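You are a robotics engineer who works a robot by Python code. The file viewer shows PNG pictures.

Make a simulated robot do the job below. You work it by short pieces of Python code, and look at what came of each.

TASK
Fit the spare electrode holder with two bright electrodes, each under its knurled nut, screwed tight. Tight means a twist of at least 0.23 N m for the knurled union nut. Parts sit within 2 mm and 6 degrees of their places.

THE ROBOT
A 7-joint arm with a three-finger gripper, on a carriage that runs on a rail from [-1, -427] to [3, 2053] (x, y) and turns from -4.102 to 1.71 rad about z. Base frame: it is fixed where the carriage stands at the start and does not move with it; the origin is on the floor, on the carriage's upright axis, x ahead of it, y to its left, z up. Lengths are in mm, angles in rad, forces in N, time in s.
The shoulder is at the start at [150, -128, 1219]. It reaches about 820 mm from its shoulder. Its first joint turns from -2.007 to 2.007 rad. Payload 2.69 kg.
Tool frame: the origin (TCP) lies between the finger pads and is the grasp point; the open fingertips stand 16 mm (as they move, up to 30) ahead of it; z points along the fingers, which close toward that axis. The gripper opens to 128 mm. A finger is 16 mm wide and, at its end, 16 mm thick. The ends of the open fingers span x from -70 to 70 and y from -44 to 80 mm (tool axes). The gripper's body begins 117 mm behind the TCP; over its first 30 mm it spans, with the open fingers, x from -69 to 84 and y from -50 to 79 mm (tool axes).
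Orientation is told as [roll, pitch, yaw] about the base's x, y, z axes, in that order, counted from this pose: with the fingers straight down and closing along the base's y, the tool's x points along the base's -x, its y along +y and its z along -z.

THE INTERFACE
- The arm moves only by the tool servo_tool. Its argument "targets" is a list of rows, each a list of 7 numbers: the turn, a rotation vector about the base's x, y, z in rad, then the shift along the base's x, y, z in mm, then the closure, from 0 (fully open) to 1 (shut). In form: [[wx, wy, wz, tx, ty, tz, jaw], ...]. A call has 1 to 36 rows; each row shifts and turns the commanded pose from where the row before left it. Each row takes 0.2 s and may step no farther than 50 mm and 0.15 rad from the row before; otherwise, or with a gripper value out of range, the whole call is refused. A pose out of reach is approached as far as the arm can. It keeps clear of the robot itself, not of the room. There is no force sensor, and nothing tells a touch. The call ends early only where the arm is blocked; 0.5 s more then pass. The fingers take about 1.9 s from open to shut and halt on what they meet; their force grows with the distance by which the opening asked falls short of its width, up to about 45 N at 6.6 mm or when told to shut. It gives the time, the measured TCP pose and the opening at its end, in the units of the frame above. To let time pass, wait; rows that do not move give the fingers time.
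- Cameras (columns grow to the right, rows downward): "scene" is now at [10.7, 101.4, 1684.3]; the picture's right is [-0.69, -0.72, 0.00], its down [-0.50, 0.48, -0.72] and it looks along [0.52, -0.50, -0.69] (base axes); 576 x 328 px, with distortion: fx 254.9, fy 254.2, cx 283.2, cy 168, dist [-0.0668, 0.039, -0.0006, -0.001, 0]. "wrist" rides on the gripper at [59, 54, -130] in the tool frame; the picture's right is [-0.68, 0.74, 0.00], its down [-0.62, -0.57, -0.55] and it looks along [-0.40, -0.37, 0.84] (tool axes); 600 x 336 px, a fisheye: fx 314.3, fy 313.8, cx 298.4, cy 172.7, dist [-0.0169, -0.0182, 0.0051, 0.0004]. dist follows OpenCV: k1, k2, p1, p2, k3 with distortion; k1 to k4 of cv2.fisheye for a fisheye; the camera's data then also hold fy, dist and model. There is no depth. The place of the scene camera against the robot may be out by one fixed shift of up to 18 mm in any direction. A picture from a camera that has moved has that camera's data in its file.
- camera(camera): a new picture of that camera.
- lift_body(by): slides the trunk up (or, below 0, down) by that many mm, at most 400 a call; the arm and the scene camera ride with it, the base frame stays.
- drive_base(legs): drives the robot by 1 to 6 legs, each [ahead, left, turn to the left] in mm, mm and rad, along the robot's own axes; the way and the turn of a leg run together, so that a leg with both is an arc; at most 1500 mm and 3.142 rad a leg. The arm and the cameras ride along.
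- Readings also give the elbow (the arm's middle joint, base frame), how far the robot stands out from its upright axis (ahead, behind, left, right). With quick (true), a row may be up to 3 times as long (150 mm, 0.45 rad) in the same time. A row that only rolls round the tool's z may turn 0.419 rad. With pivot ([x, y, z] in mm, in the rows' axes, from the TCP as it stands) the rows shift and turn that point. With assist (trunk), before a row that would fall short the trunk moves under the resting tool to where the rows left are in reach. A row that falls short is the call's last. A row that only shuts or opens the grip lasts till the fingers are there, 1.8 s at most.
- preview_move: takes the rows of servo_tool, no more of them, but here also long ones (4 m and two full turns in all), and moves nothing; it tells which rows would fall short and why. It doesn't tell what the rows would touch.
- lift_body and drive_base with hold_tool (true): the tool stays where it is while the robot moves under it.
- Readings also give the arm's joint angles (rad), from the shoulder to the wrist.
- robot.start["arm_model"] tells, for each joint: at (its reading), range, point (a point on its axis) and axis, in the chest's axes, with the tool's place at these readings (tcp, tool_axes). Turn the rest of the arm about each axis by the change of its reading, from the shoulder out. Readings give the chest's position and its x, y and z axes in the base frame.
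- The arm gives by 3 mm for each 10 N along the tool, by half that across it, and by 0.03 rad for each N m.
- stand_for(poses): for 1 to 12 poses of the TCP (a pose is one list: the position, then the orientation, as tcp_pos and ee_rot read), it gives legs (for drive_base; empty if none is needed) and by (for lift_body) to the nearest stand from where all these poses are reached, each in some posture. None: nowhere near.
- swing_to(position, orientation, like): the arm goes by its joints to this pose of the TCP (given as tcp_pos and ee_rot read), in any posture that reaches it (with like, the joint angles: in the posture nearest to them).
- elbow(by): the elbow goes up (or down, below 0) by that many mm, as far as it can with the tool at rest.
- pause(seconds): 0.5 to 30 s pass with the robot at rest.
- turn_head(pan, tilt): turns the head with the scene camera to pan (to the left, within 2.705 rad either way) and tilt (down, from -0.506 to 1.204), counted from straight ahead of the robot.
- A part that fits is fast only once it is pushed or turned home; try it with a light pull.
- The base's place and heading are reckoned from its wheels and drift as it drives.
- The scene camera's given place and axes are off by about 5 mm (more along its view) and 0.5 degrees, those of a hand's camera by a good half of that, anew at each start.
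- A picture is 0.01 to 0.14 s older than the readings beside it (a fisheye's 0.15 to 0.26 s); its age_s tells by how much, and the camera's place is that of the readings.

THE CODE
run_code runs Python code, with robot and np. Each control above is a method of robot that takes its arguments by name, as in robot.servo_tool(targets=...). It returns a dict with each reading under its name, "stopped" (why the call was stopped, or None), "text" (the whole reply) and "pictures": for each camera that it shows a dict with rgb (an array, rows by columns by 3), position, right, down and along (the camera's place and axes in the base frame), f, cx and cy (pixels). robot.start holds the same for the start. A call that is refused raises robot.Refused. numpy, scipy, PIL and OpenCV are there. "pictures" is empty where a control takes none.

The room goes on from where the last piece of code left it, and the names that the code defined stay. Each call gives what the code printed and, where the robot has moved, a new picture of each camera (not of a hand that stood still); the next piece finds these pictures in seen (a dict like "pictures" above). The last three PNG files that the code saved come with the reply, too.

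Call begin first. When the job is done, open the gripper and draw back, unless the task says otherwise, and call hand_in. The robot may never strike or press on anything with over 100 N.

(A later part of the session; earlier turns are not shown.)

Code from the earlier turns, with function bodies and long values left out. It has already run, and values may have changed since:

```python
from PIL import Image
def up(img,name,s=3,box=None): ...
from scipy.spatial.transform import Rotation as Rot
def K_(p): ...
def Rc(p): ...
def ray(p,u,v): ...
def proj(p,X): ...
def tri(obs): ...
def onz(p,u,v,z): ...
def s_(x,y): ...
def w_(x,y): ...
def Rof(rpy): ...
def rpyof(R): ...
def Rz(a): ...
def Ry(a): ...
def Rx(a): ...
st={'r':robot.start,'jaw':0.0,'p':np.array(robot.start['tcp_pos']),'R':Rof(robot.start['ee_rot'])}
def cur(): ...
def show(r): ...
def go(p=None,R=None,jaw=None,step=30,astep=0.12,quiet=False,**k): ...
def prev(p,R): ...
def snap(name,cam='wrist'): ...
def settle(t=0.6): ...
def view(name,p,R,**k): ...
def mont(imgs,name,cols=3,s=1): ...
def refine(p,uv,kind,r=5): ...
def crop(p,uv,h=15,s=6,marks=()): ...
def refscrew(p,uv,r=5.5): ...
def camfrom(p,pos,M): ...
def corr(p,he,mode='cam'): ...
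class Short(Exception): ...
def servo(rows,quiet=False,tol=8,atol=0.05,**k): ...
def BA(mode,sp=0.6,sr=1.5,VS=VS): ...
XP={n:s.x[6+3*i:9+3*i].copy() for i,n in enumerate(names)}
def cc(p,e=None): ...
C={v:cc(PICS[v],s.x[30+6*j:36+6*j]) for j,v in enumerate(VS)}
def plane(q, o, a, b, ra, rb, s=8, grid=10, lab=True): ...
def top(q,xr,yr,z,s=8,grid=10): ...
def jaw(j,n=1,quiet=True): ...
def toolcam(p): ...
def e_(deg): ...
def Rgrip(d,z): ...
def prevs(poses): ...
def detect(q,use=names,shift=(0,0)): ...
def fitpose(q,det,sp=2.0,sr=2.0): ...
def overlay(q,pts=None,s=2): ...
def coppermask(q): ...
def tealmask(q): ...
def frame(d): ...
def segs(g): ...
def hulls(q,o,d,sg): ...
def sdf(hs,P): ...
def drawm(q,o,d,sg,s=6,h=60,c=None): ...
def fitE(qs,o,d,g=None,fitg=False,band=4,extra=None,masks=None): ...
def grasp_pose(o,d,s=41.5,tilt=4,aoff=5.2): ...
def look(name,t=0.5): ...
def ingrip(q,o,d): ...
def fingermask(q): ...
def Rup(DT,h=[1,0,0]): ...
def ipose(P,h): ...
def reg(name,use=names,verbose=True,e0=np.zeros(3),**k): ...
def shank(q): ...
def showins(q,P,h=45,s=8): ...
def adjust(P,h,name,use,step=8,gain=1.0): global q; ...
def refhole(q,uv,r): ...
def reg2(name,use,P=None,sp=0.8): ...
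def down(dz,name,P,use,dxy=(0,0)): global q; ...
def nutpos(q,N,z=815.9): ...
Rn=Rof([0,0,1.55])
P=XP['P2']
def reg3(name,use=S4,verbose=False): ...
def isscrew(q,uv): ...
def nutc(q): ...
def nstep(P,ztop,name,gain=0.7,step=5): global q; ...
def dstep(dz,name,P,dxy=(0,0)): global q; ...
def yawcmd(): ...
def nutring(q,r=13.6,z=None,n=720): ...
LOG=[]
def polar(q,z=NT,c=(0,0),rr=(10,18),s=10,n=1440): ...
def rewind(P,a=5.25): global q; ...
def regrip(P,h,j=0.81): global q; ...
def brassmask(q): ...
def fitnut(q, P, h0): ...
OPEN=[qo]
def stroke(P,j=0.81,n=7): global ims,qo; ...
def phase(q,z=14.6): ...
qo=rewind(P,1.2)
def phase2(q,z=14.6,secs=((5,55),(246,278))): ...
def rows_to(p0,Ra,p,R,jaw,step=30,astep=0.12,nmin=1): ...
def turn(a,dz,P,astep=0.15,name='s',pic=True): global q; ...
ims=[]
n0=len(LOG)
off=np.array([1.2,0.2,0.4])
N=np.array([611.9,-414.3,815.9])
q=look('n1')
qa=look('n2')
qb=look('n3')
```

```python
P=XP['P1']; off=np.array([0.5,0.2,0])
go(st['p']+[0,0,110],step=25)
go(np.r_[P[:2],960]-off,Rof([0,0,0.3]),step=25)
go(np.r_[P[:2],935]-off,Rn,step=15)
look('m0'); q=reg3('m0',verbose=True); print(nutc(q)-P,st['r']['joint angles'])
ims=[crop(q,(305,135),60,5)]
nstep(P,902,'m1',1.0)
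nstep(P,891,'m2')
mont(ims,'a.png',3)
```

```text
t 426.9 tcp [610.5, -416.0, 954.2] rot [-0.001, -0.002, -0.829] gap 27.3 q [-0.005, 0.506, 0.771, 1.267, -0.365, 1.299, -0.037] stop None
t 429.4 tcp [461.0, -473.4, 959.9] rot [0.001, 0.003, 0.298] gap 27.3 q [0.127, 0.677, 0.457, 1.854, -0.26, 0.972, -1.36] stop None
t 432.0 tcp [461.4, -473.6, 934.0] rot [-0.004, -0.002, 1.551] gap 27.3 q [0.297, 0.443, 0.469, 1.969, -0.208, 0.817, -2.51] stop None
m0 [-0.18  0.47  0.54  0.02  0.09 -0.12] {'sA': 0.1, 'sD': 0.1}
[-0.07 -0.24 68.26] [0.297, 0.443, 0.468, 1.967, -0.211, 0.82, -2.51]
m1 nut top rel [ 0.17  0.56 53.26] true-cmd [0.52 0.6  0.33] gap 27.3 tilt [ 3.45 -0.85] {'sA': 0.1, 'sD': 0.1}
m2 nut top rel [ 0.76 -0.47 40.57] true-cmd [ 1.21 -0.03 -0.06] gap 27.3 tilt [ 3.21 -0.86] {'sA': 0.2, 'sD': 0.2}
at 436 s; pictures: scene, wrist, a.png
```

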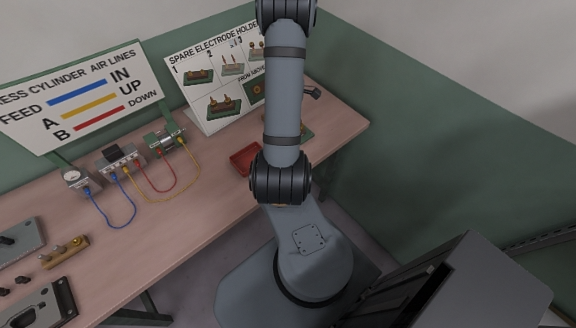

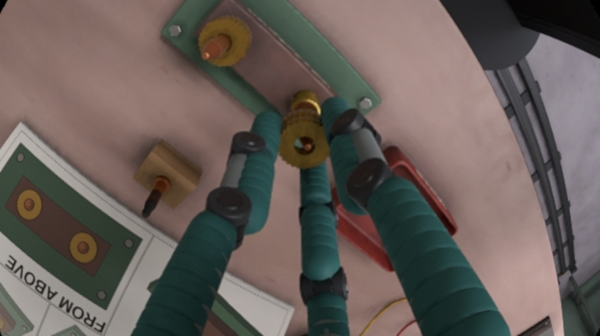

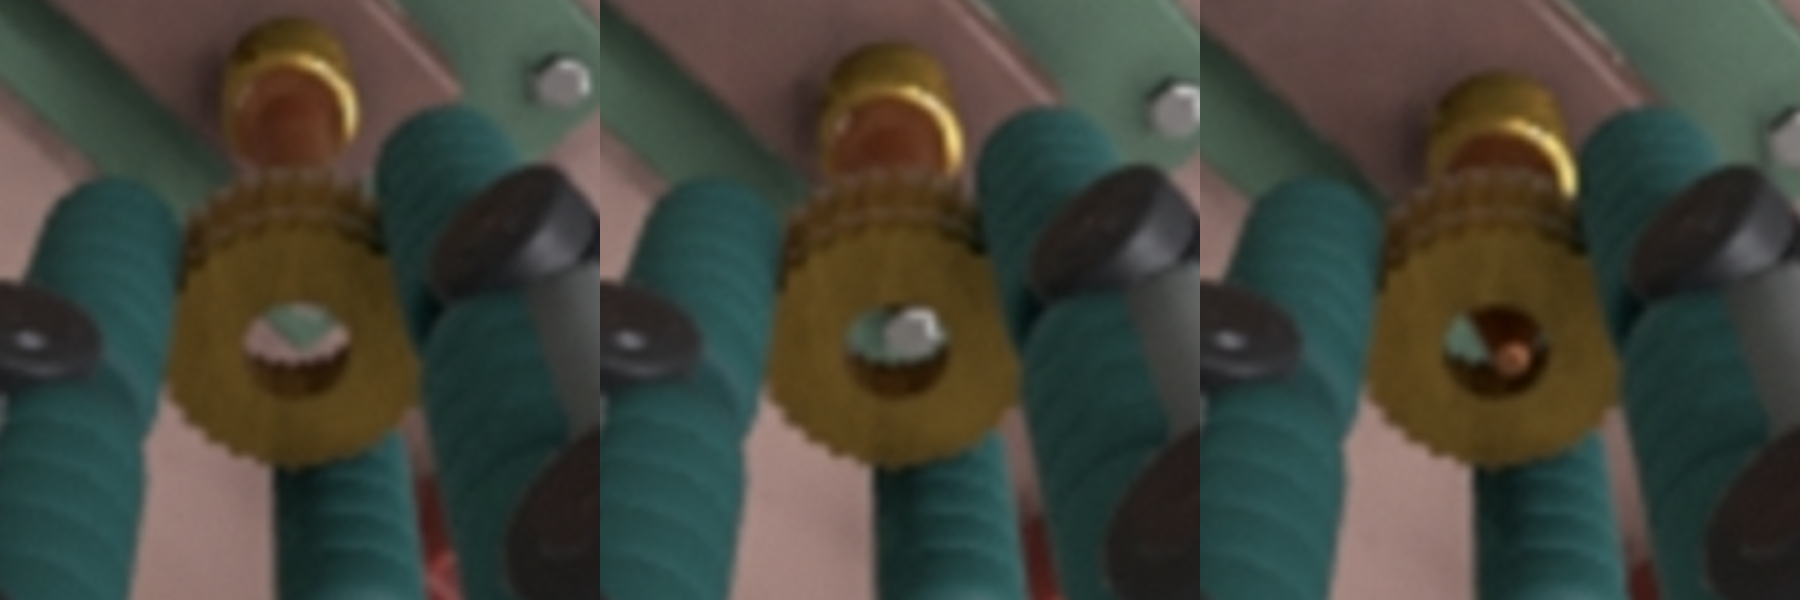

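```python
ims=[]
dstep(6,'m3',P,(-0.9,0.8))
dstep(6,'m3',P); dstep(6,'m3',P); dstep(4,'m3',P)
b0=(q['tcp']-st['p'])[2]
for i,dz in enumerate([2,2,2,2,2]):
    if dstep(dz,'m5',P)>b0+1.4: break
mont(ims,'a.png',3)
```

```text
m3 nut top rel [-1.12  0.85 34.17] true-cmd [ 0.23  0.48 -0.46] gap 27.3 tilt [ 3.17 -0.44] {'sA': 0.1, 'sD': 0.1}
m3 nut top rel [-0.93  0.69 28.45] true-cmd [ 0.42  0.34 -0.18] gap 27.3 tilt [ 3.18 -1.41] {'sA': 0.1, 'sD': 0.1}
m3 nut top rel [-0.95  0.63 21.46] true-cmd [ 0.4   0.24 -1.17] gap 27.3 tilt [3.68 0.86] {'sA': 0.3, 'sD': 0.3}
m3 nut top rel [-1.32  0.66 18.03] true-cmd [ 0.03  0.27 -0.6 ] gap 27.3 tilt [3.46 0.52] {'sD': 0.1}
m5 nut top rel [-1.44  0.71 16.5 ] true-cmd [-0.08  0.32 -0.13] gap 27.3 tilt [3.2  0.82] {'sD': 0.2}
m5 nut top rel [-0.69  0.19 14.28] true-cmd [ 0.65 -0.21 -0.35] gap 27.1 tilt [3.94 1.51] {'sD': 0.0}
m5 nut top rel [-0.48 -0.24 12.92] true-cmd [ 0.87 -0.62  0.29] gap 27.6 tilt [ 3.69 -0.04] {'sD': 0.1}
m5 nut top rel [-0.62 -0.01 13.48] true-cmd [ 0.7  -0.32  2.85] gap 27.6 tilt [ 5.75 -4.02] {'sD': 0.1}
at 445 s; pictures: scene, wrist, a.png
```

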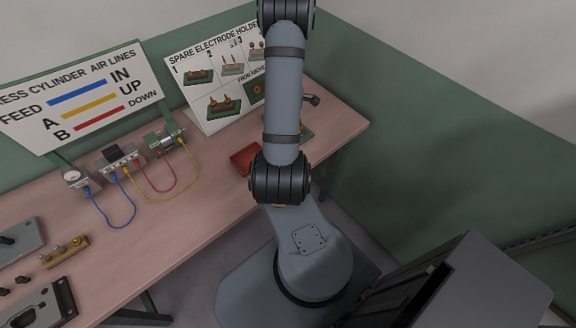

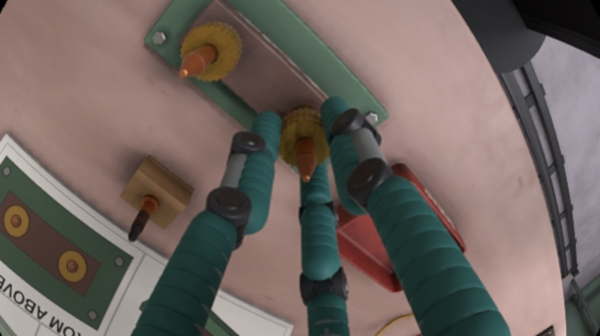

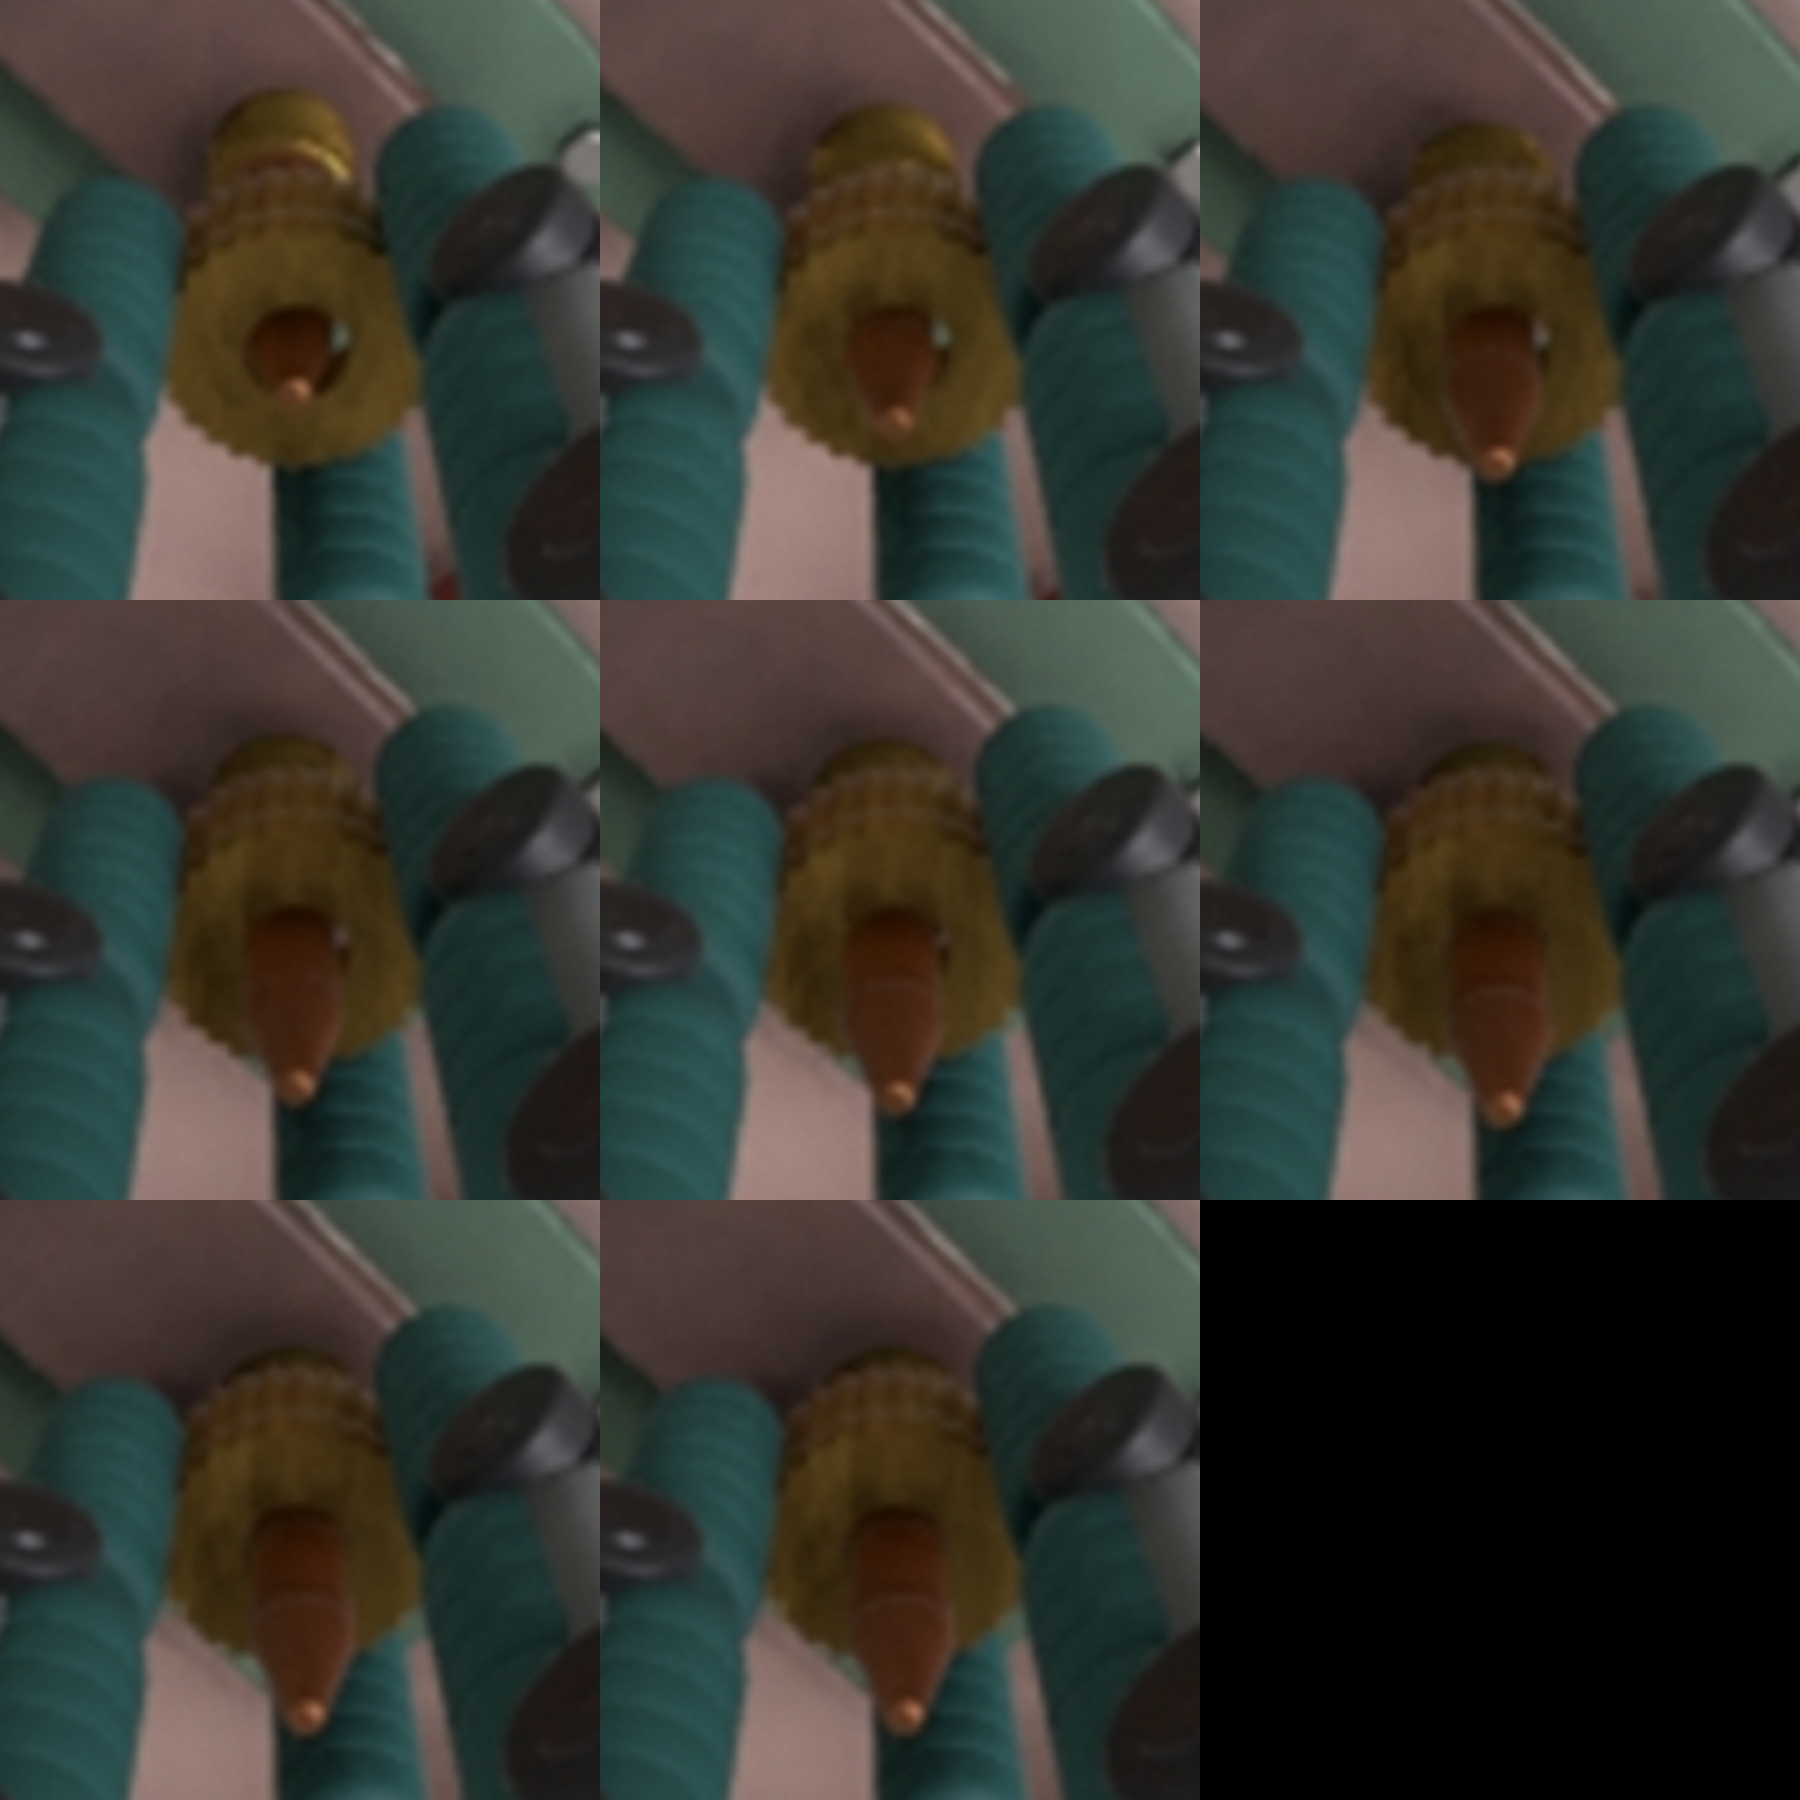

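```python
ims=[crop(q,(305,145),45,5)]
go(st['p']+[0.3,-0.3,1.2],quiet=True)
for i in range(7): turn(0.75,0.2,P)
mont(ims,'a.png',4)
ims=[]
dstep(-2.0,'pl',P); dstep(-2.5,'pl',P); dstep(2.5,'pl',P)
```

```text
yaw 0.80 q7 -1.738 top [-0.15  0.21 13.21] t-c [0.91 0.24 1.58] rot [-6.7  -2.78  4.93] lag0 6 gap 27.6 2
yaw 0.05 q7 -1.040 top [ 0.58  0.46 12.63] t-c [1.69 0.48 1.2 ] rot [-6.37  0.18  8.4 ] lag0 9 gap 27.6 3
yaw -0.70 q7 -0.321 top [ 0.83  0.43 12.49] t-c [1.94 0.48 1.26] rot [-8.12  0.56  5.1 ] lag0 5 gap 27.6 2
yaw -1.45 q7 0.393 top [ 1.53 -0.01 13.25] t-c [ 2.64 -0.    2.22] rot [-5.77  0.57  8.6 ] lag0 8 gap 27.6 2
yaw -2.20 q7 1.115 top [ 0.92 -0.62 12.33] t-c [ 2.02 -0.63  1.5 ] rot [-3.99 -0.03  8.44] lag0 10 gap 27.6 2
yaw -2.95 q7 1.834 top [ 0.47 -1.16 11.71] t-c [ 1.56 -1.25  1.08] rot [ 0.69 -1.15  7.11] lag0 6 gap 27.6 2
yaw 2.58 q7 2.573 top [-0.09 -1.22 11.87] t-c [ 1.05 -1.29  1.44] rot [-0.22  1.81  4.24] lag0 4 gap 27.6 0
pl nut top rel [-0.1  -1.22 11.87] true-cmd [ 1.04 -1.3  -0.56] gap 27.6 tilt [-1.79 -0.23] {}
pl nut top rel [-0.09 -1.27 11.9 ] true-cmd [ 1.05 -1.35 -3.03] gap 27.6 tilt [-1.93  0.16] {}
pl nut top rel [-0.08 -1.25 11.89] true-cmd [ 1.05 -1.33 -0.54] gap 27.6 tilt [-1.92 -0.04] {}
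at 461 s; pictures: scene, wrist, a.png
```

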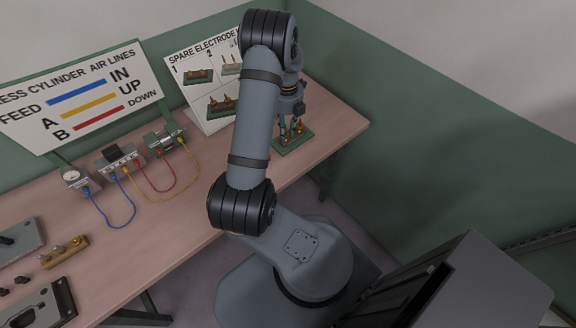

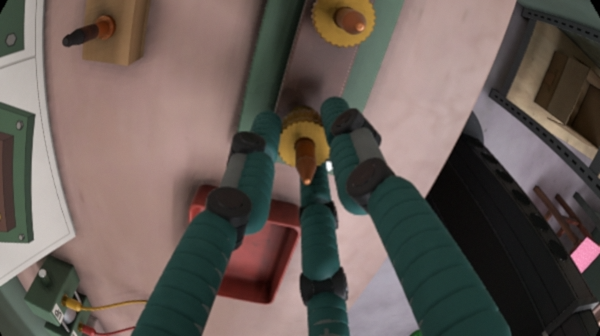

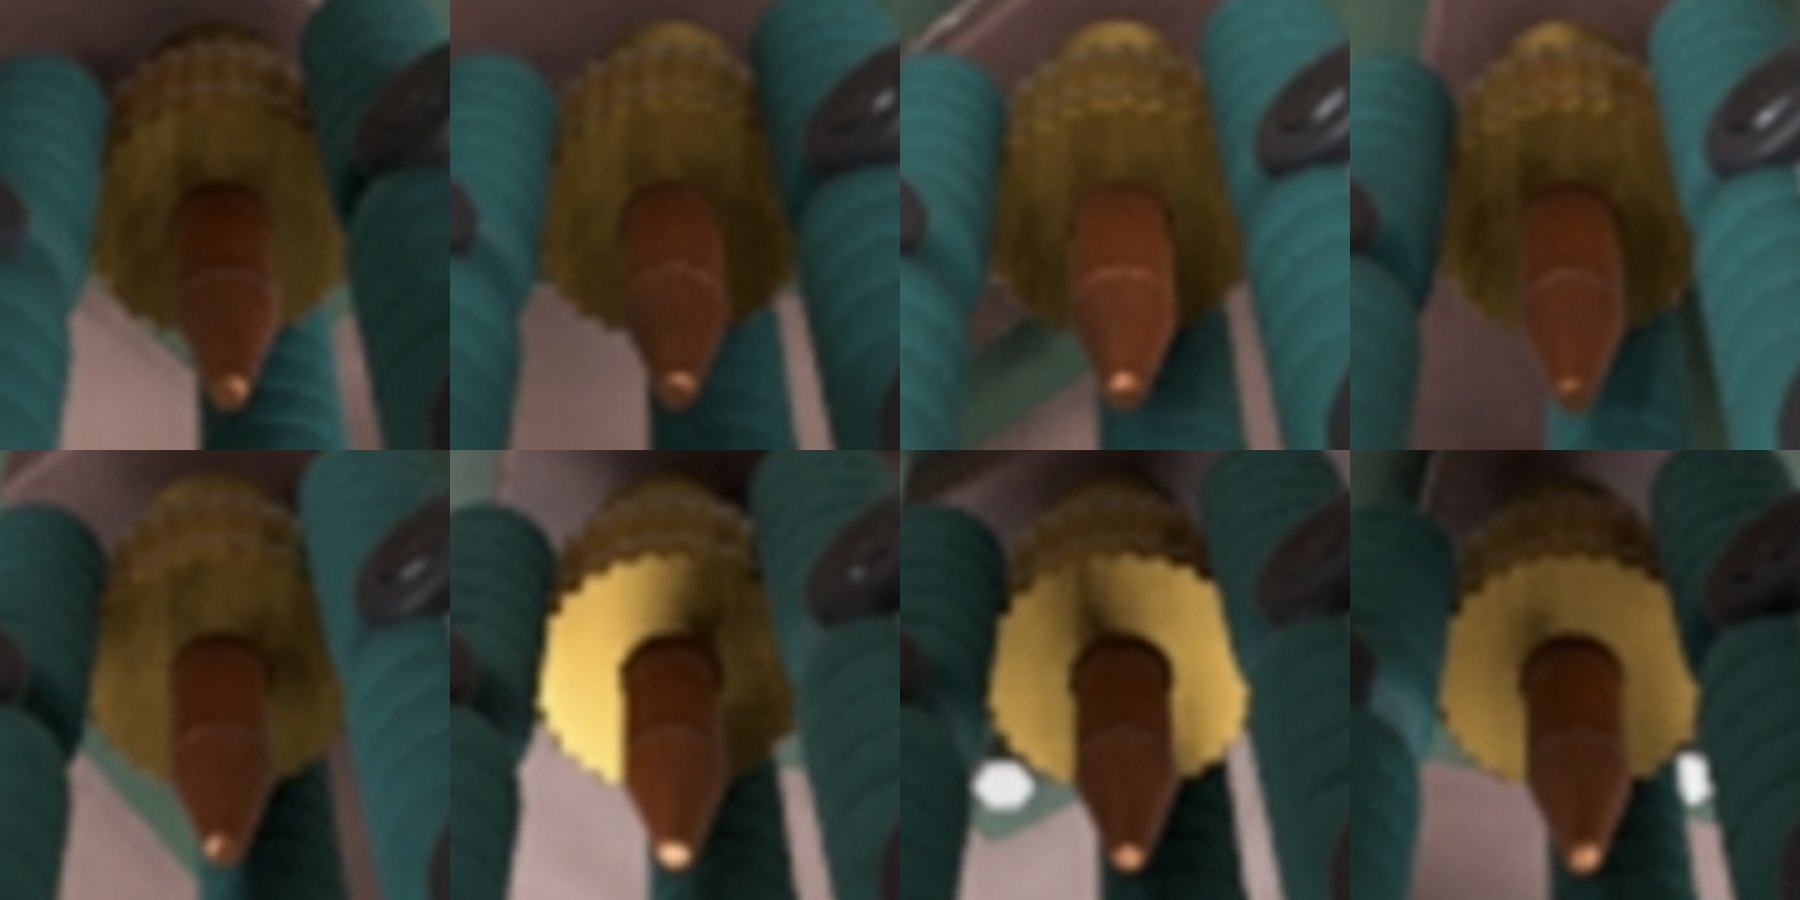

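```python
HL=[16.0]
def stroke(P,j=0.81,n=7):
    global ims,qo
    qo=rewind(P); OPEN.append(qo); x,e=fitnut(qo,P,HL[-1]-1.2); HL.append(float(x[2])); print('NUT',x,e)
    ims=[]
    regrip(P,x[2]-1.8,j)
    for i in range(n):
        turn(0.75,0.2,P)
        if q['lag']>18: return False
    mont(ims,'a.png',4); return True
stroke(P) and stroke(P)
```

```text
open: tool [-0.91 -0.56 12.09] t-c [ 0.16 -0.62 -0.34] q [0.288, 0.456, 0.613, 2.016, -0.152, 0.592, -2.45] {'sD': 0.1}
NUT [ 0.25 -0.22 14.39 13.74] 5.349999999999994
grip: tool [ 0.44  0.06 11.36] t-c [ 0.96 -0.27 -1.57] gap 27.6
yaw 0.80 q7 -1.756 top [ 0.51 -0.12 11.84] t-c [ 1.04 -0.39 -0.89] rot [-7.23 -5.12  5.91] lag0 7 gap 27.6 2
yaw 0.05 q7 -1.037 top [ 0.95 -0.41 11.34] t-c [ 1.56 -0.66 -1.19] rot [-8.07  0.49  2.78] lag0 10 gap 27.6 3
yaw -0.70 q7 -0.332 top [ 0.44 -0.57 11.37] t-c [ 1.05 -0.92 -0.96] rot [-1.74  0.1   4.87] lag0 5 gap 27.6 2
yaw -1.45 q7 0.393 top [ 0.34 -0.46 11.3 ] t-c [ 0.97 -0.83 -0.83] rot [-0.19  2.09  2.12] lag0 2 gap 27.6 2
yaw -2.20 q7 1.115 top [-0.02 -0.51 10.85] t-c [ 0.63 -0.92 -1.08] rot [2.01 2.41 2.94] lag0 4 gap 27.6 2
yaw -2.95 q7 1.840 top [ 0.03 -0.22 10.9 ] t-c [ 0.63 -0.63 -0.83] rot [ 2.06 -0.28  4.33] lag0 5 gap 27.6 2
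yaw 2.58 q7 2.566 top [-0.13  1.44 11.08] t-c [ 0.46  1.03 -0.45] rot [ 2.32 -1.    6.94] lag0 6 gap 27.6 0
open: tool [-0.51  1.2  10.5 ] t-c [ 0.07  0.87 -1.03] q [0.241, 0.518, 0.623, 2.004, -0.152, 0.593, -2.464] {'sD': 0.1}
NUT [ 0.35 -0.31 12.85 13.76] 5.25
grip: tool [ 0.64 -0.82 11.53] t-c [ 0.9  -0.42 -0.5 ] gap 27.5
yaw 0.80 q7 -1.751 top [ 0.09 -1.02 11.59] t-c [ 0.37 -0.59 -0.25] rot [-6.96 -1.94  3.22] lag0 3 gap 27.5 2
yaw 0.05 q7 -1.031 top [-0.24 -0.52 10.99] t-c [ 0.07 -0.1  -0.64] rot [-6.21  0.45 -1.51] lag0 -2 gap 27.5 3
yaw -0.70 q7 -0.314 top [-0.2  -0.16 10.5 ] t-c [ 0.18  0.22 -0.93] rot [-3.91  4.8   3.88] lag0 4 gap 27.5 2
yaw -1.45 q7 0.394 top [ 0.22  0.44 10.83] t-c [ 0.63  0.79 -0.4 ] rot [-1.38  6.93  2.64] lag0 1 gap 27.5 2
yaw -2.20 q7 1.107 top [ 0.55  0.49 10.68] t-c [ 0.91  0.77 -0.35] rot [2.8  3.23 4.71] lag0 5 gap 27.5 2
yaw -2.95 q7 1.833 top [ 1.05  0.05 10.5 ] t-c [ 1.36  0.3  -0.33] rot [4.62 0.61 2.77] lag0 2 gap 27.5 2
yaw 2.58 q7 2.564 top [ 1.7  -0.17 10.78] t-c [1.93 0.12 0.15] rot [ 1.88 -4.67  1.46] lag0 -0 gap 27.5 0
at 509 s; pictures: scene, wrist, a.png
```

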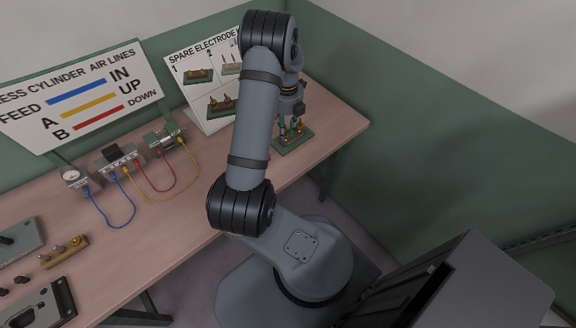

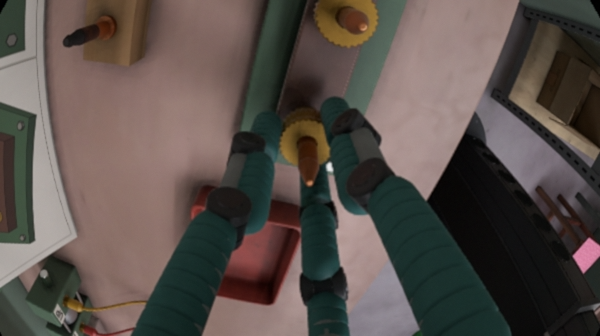

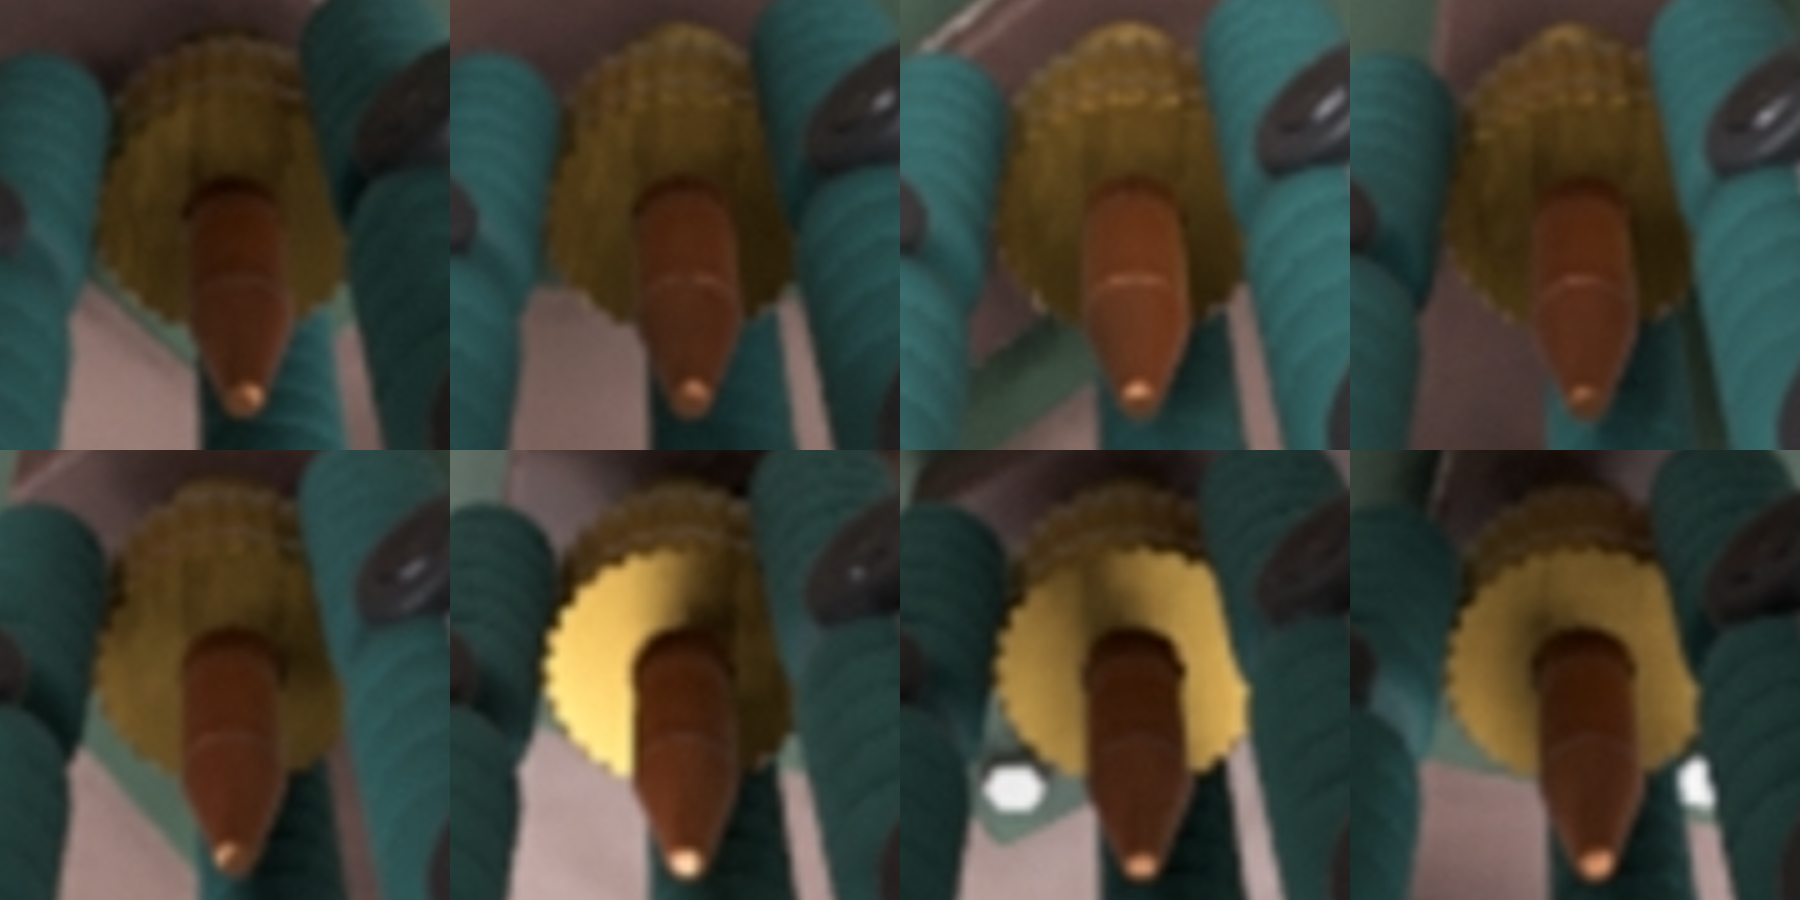

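```python
n0=len(LOG)
stroke(P) and stroke(P)
Image.fromarray(np.vstack([polar(x_,z=14.6,rr=(11,18),s=12) for x_ in [C['gr']]+LOG[-7:]])).save('b.png')
for x_ in [C['gr']]+LOG[-7:]: print(phase2(x_))
```

```text
open: tool [ 0.09  0.35 11.07] t-c [0.36 0.69 0.44] q [0.288, 0.452, 0.609, 2.014, -0.152, 0.597, -2.445] {'sD': 0.1}
NUT [ 0.34 -0.3  12.31 13.8 ] 6.25
grip: tool [-0.57 -0.5   9.45] t-c [-0.19  0.04 -0.58] gap 26.9
yaw 0.80 q7 -1.754 top [-0.59 -0.04  9.18] t-c [-0.16  0.52 -0.65] rot [-2.38  1.8   3.14] lag0 4 gap 26.9 2
yaw 0.05 q7 -1.042 top [0.28 0.3  8.49] t-c [ 0.68  0.9  -1.14] rot [-4.66 -0.05  4.51] lag0 3 gap 26.9 3
yaw -0.70 q7 -0.323 top [0.62 0.59 8.08] t-c [ 1.09  1.14 -1.35] rot [-1.98  3.86  4.32] lag0 6 gap 26.9 2
yaw -1.45 q7 0.398 top [1.23 0.29 8.39] t-c [ 1.69  0.8  -0.84] rot [ 0.84  3.29 -1.07] lag0 0 gap 26.9 2
yaw -2.20 q7 1.110 top [ 1.34 -0.43  8.38] t-c [ 1.78  0.04 -0.65] rot [2.96 2.82 4.83] lag0 7 gap 26.9 2
yaw -2.95 q7 1.840 top [ 0.94 -0.97  8.08] t-c [ 1.32 -0.49 -0.75] rot [ 2.48 -1.53  1.34] lag0 2 gap 26.9 2
yaw 2.58 q7 2.562 top [ 0.81 -0.83  7.74] t-c [ 1.16 -0.31 -0.89] rot [ 0.53 -3.12  3.58] lag0 2 gap 26.9 0
open: tool [-0.14  0.26  8.06] t-c [ 0.21  0.82 -0.57] q [0.244, 0.515, 0.63, 2.002, -0.148, 0.586, -2.464] {'sD': 0.1}
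NUT [ 0.23 -0.2  10.45 13.8 ] 5.449999999999989
grip: tool [0.42 0.23 8.6 ] t-c [ 0.69  0.94 -0.63] gap 27.6
yaw 0.80 q7 -1.751 top [0.42 0.15 8.75] t-c [ 0.71  0.91 -0.28] rot [-2.   -0.76 -1.72] lag0 -1 gap 27.6 2
yaw 0.05 q7 -1.040 top [ 0.91 -0.22  8.38] t-c [ 1.2   0.54 -0.45] rot [-2.58 -1.09  3.35] lag0 3 gap 27.6 3
yaw -0.70 q7 -0.335 top [ 0.74 -0.26  8.34] t-c [ 1.07  0.5  -0.29] rot [-1.79  1.8   2.94] lag0 6 gap 27.6 2
yaw -1.45 q7 0.384 top [ 0.62 -0.67  8.02] t-c [ 0.96  0.06 -0.41] rot [-0.51  2.36  3.04] lag0 5 gap 27.6 2
yaw -2.20 q7 1.110 top [ 0.25 -0.62  7.79] t-c [ 0.58  0.08 -0.44] rot [1.03 2.09 0.42] lag0 2 gap 27.6 2
yaw -2.95 q7 1.833 top [-0.04 -0.45  7.7 ] t-c [ 0.27  0.27 -0.33] rot [0.71 0.56 4.58] lag0 6 gap 27.6 2
yaw 2.58 q7 2.560 top [-0.04  0.95  7.42] t-c [ 0.24  1.65 -0.41] rot [ 1.62 -1.49  6.79] lag0 10 gap 27.6 0
[3.13 0.24 4.8  0.58]
[2.66 0.56 4.48 0.7 ]
[1.84 0.44 4.28 0.44]
[0.23 0.53 4.56 0.65]
[-0.42  0.32  4.7   0.58]
[0.49 0.41 4.07 2.03]
[0.97 0.33 3.87 1.49]
[-1.62  0.64  1.93  0.8 ]
at 556 s; pictures: scene, wrist, a.png, b.png
```

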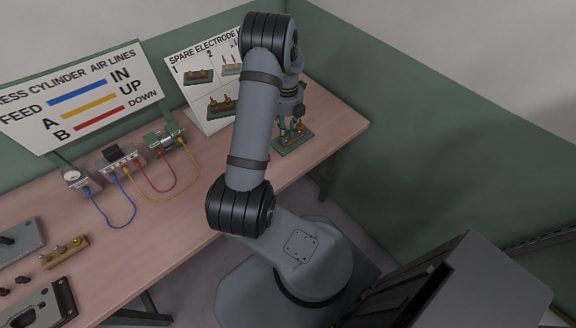

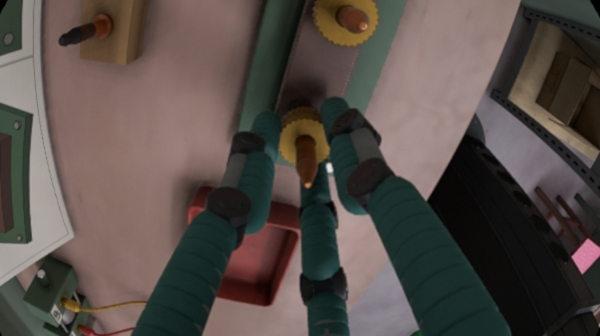

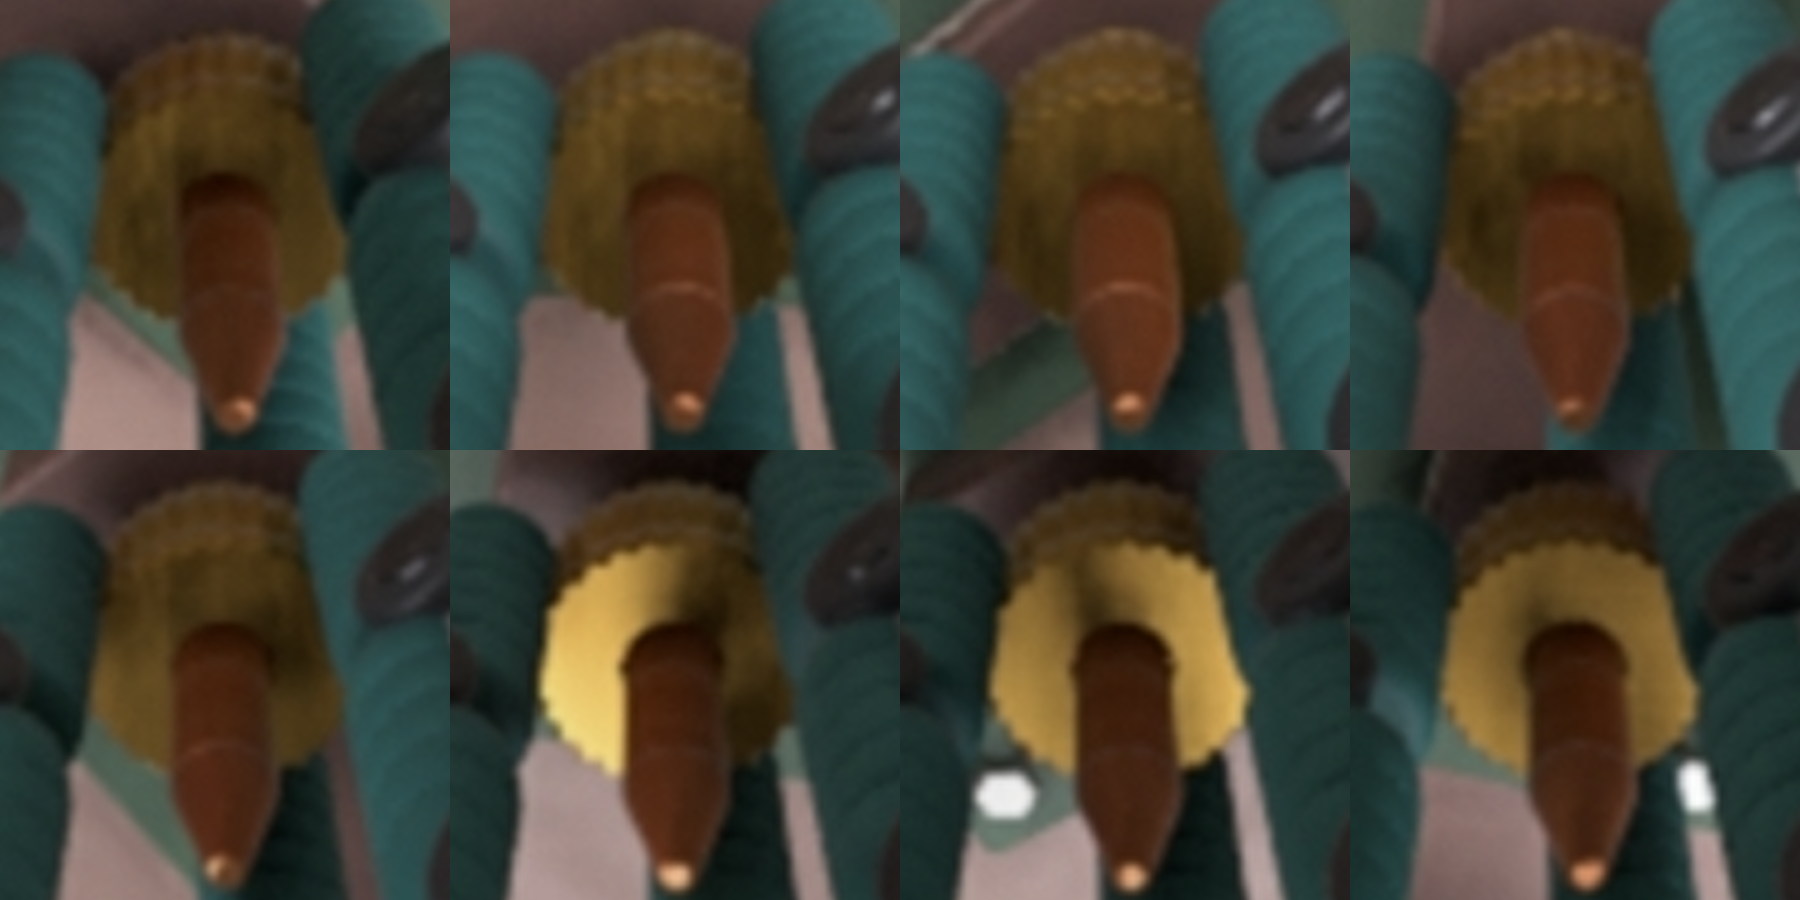

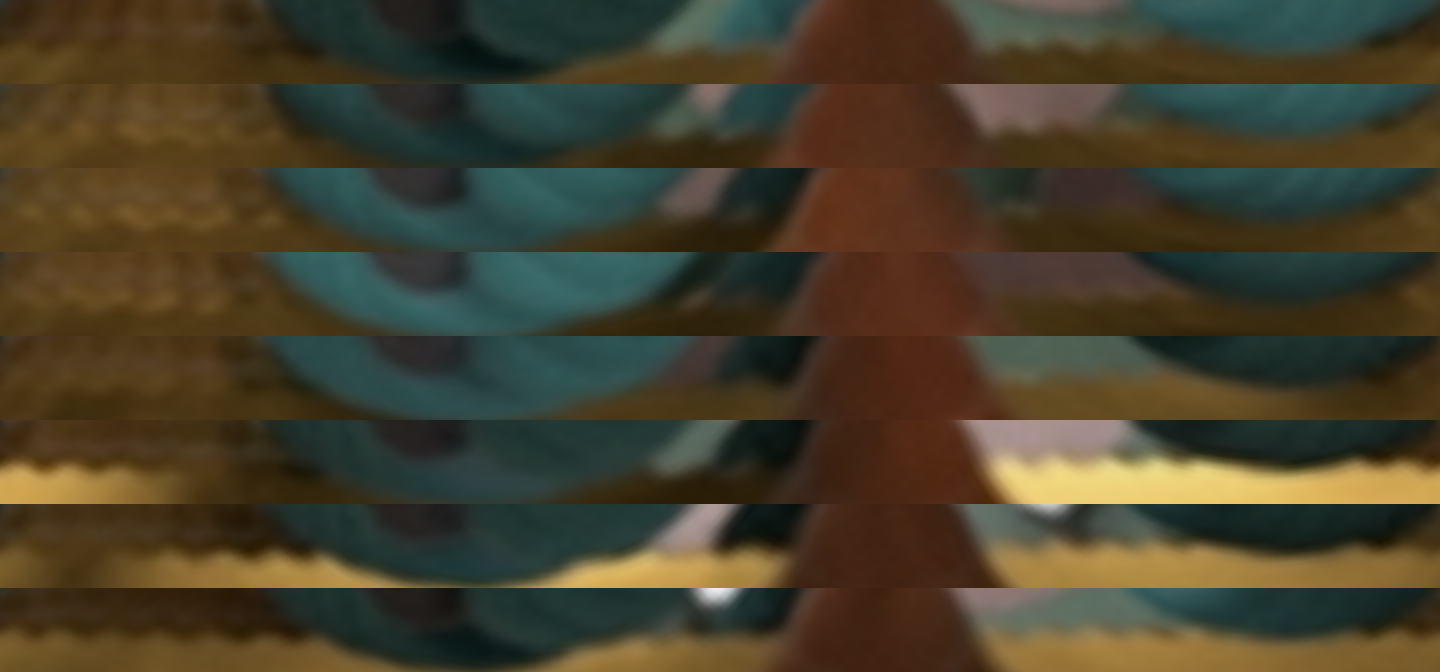

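```python
qo=rewind(P,1.3); print('free lag',Rot.from_matrix(qo['R']@st['R'].T).as_rotvec()*1000, fitnut(qo,P,9.3))
ims=[]; n0=len(LOG)
regrip(P,6.5,1.0); jaw(1.0); look('gr'); q=reg3('gr'); print('gap',st['r']['finger_gap'],phase2(q),Rot.from_matrix(q['R']@st['R'].T).as_rotvec()*1000)
for i in range(12):
    turn(0.04,0.0,P); print('     phase',phase2(q))
    if q['lag']>34: break
Image.fromarray(np.vstack([polar(x_,z=14.0,rr=(11,18),s=12) for x_ in [C['gr']]+LOG[n0:]])).save('a.png')
```

```text
open: tool [ 1.16 -0.88  6.53] t-c [ 1.47 -0.18 -1.3 ] q [-0.187, 1.073, 0.75, 1.728, -0.199, 0.771, 1.3] {'sB': 0.3, 'sD': 0.2}
free lag [ 1.72 -0.09 10.01] (array([ 0.06, -1.24,  8.63, 12.89]), np.float64(5.199999999999989))
grip: tool [0.64 0.44 6.88] t-c [ 1.63  0.64 -0.95] gap 27.4
gap 27.4 [ 0.89  0.25 -4.67  1.46] [ 1.37 -0.69  6.76]
yaw -2.44 q7 1.337 top [0.69 0.35 7.01] t-c [ 1.71  0.53 -0.82] rot [ 3.24  1.57 13.57] lag0 21 gap 27.4 2
     phase [-2.79  0.05 -4.78  1.66]
yaw -2.48 q7 1.379 top [0.73 0.36 6.91] t-c [ 1.75  0.55 -0.92] rot [2.48 1.23 7.58] lag0 17 gap 27.4 2
     phase [-3.55  0.09 -4.45  1.52]
yaw -2.52 q7 1.419 top [0.68 0.33 6.73] t-c [ 1.67  0.51 -1.1 ] rot [ 2.99 -0.74  8.13] lag0 18 gap 27.4 2
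     phase [-1.09  0.16  4.84  1.25]
yaw -2.56 q7 1.456 top [0.68 0.38 6.57] t-c [ 1.66  0.57 -1.26] rot [ 1.9  -1.33  8.7 ] lag0 20 gap 27.4 2
     phase [-1.5   0.29  4.67  1.11]
yaw -2.60 q7 1.491 top [0.64 0.35 6.75] t-c [ 1.64  0.52 -1.08] rot [ 3.17 -0.25 12.15] lag0 22 gap 27.4 2
     phase [4.89 0.02 4.99 1.54]
yaw -2.64 q7 1.529 top [0.84 0.34 6.75] t-c [ 1.84  0.52 -1.08] rot [ 2.57 -0.5  13.37] lag0 22 gap 27.4 2
     phase [3.95 0.17 4.76 1.41]
yaw -2.68 q7 1.564 top [0.74 0.42 6.54] t-c [ 1.74  0.63 -1.29] rot [ 1.33 -0.45 14.76] lag0 24 gap 27.4 2
     phase [-2.94  0.23  4.92  1.5 ]
yaw -2.72 q7 1.607 top [0.77 0.28 6.72] t-c [ 1.79  0.45 -1.11] rot [ 3.81  0.83 11.54] lag0 20 gap 27.4 2
     phase [4.78 0.06 4.83 1.45]
yaw -2.76 q7 1.644 top [0.82 0.38 6.52] t-c [ 1.82  0.56 -1.31] rot [ 2.77 -0.08 12.73] lag0 22 gap 27.4 2
     phase [2.33 0.14 4.98 1.65]
yaw -2.80 q7 1.681 top [0.9  0.36 6.71] t-c [ 1.88  0.55 -1.12] rot [ 2.44 -1.59 14.51] lag0 21 gap 27.4 2
     phase [-0.1   0.26  4.89  1.78]
yaw -2.84 q7 1.723 top [0.89 0.28 6.57] t-c [ 1.87  0.44 -1.26] rot [ 3.92 -1.53 11.92] lag0 21 gap 27.4 2
     phase [3.14 0.12 4.99 1.5 ]
yaw -2.88 q7 1.758 top [0.92 0.12 6.72] t-c [ 1.9   0.27 -1.11] rot [ 4.51 -1.71 14.55] lag0 24 gap 27.4 3
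     phase [ 1.16  0.11 -4.72  1.85]
at 575 s; pictures: scene, wrist, a.png
```

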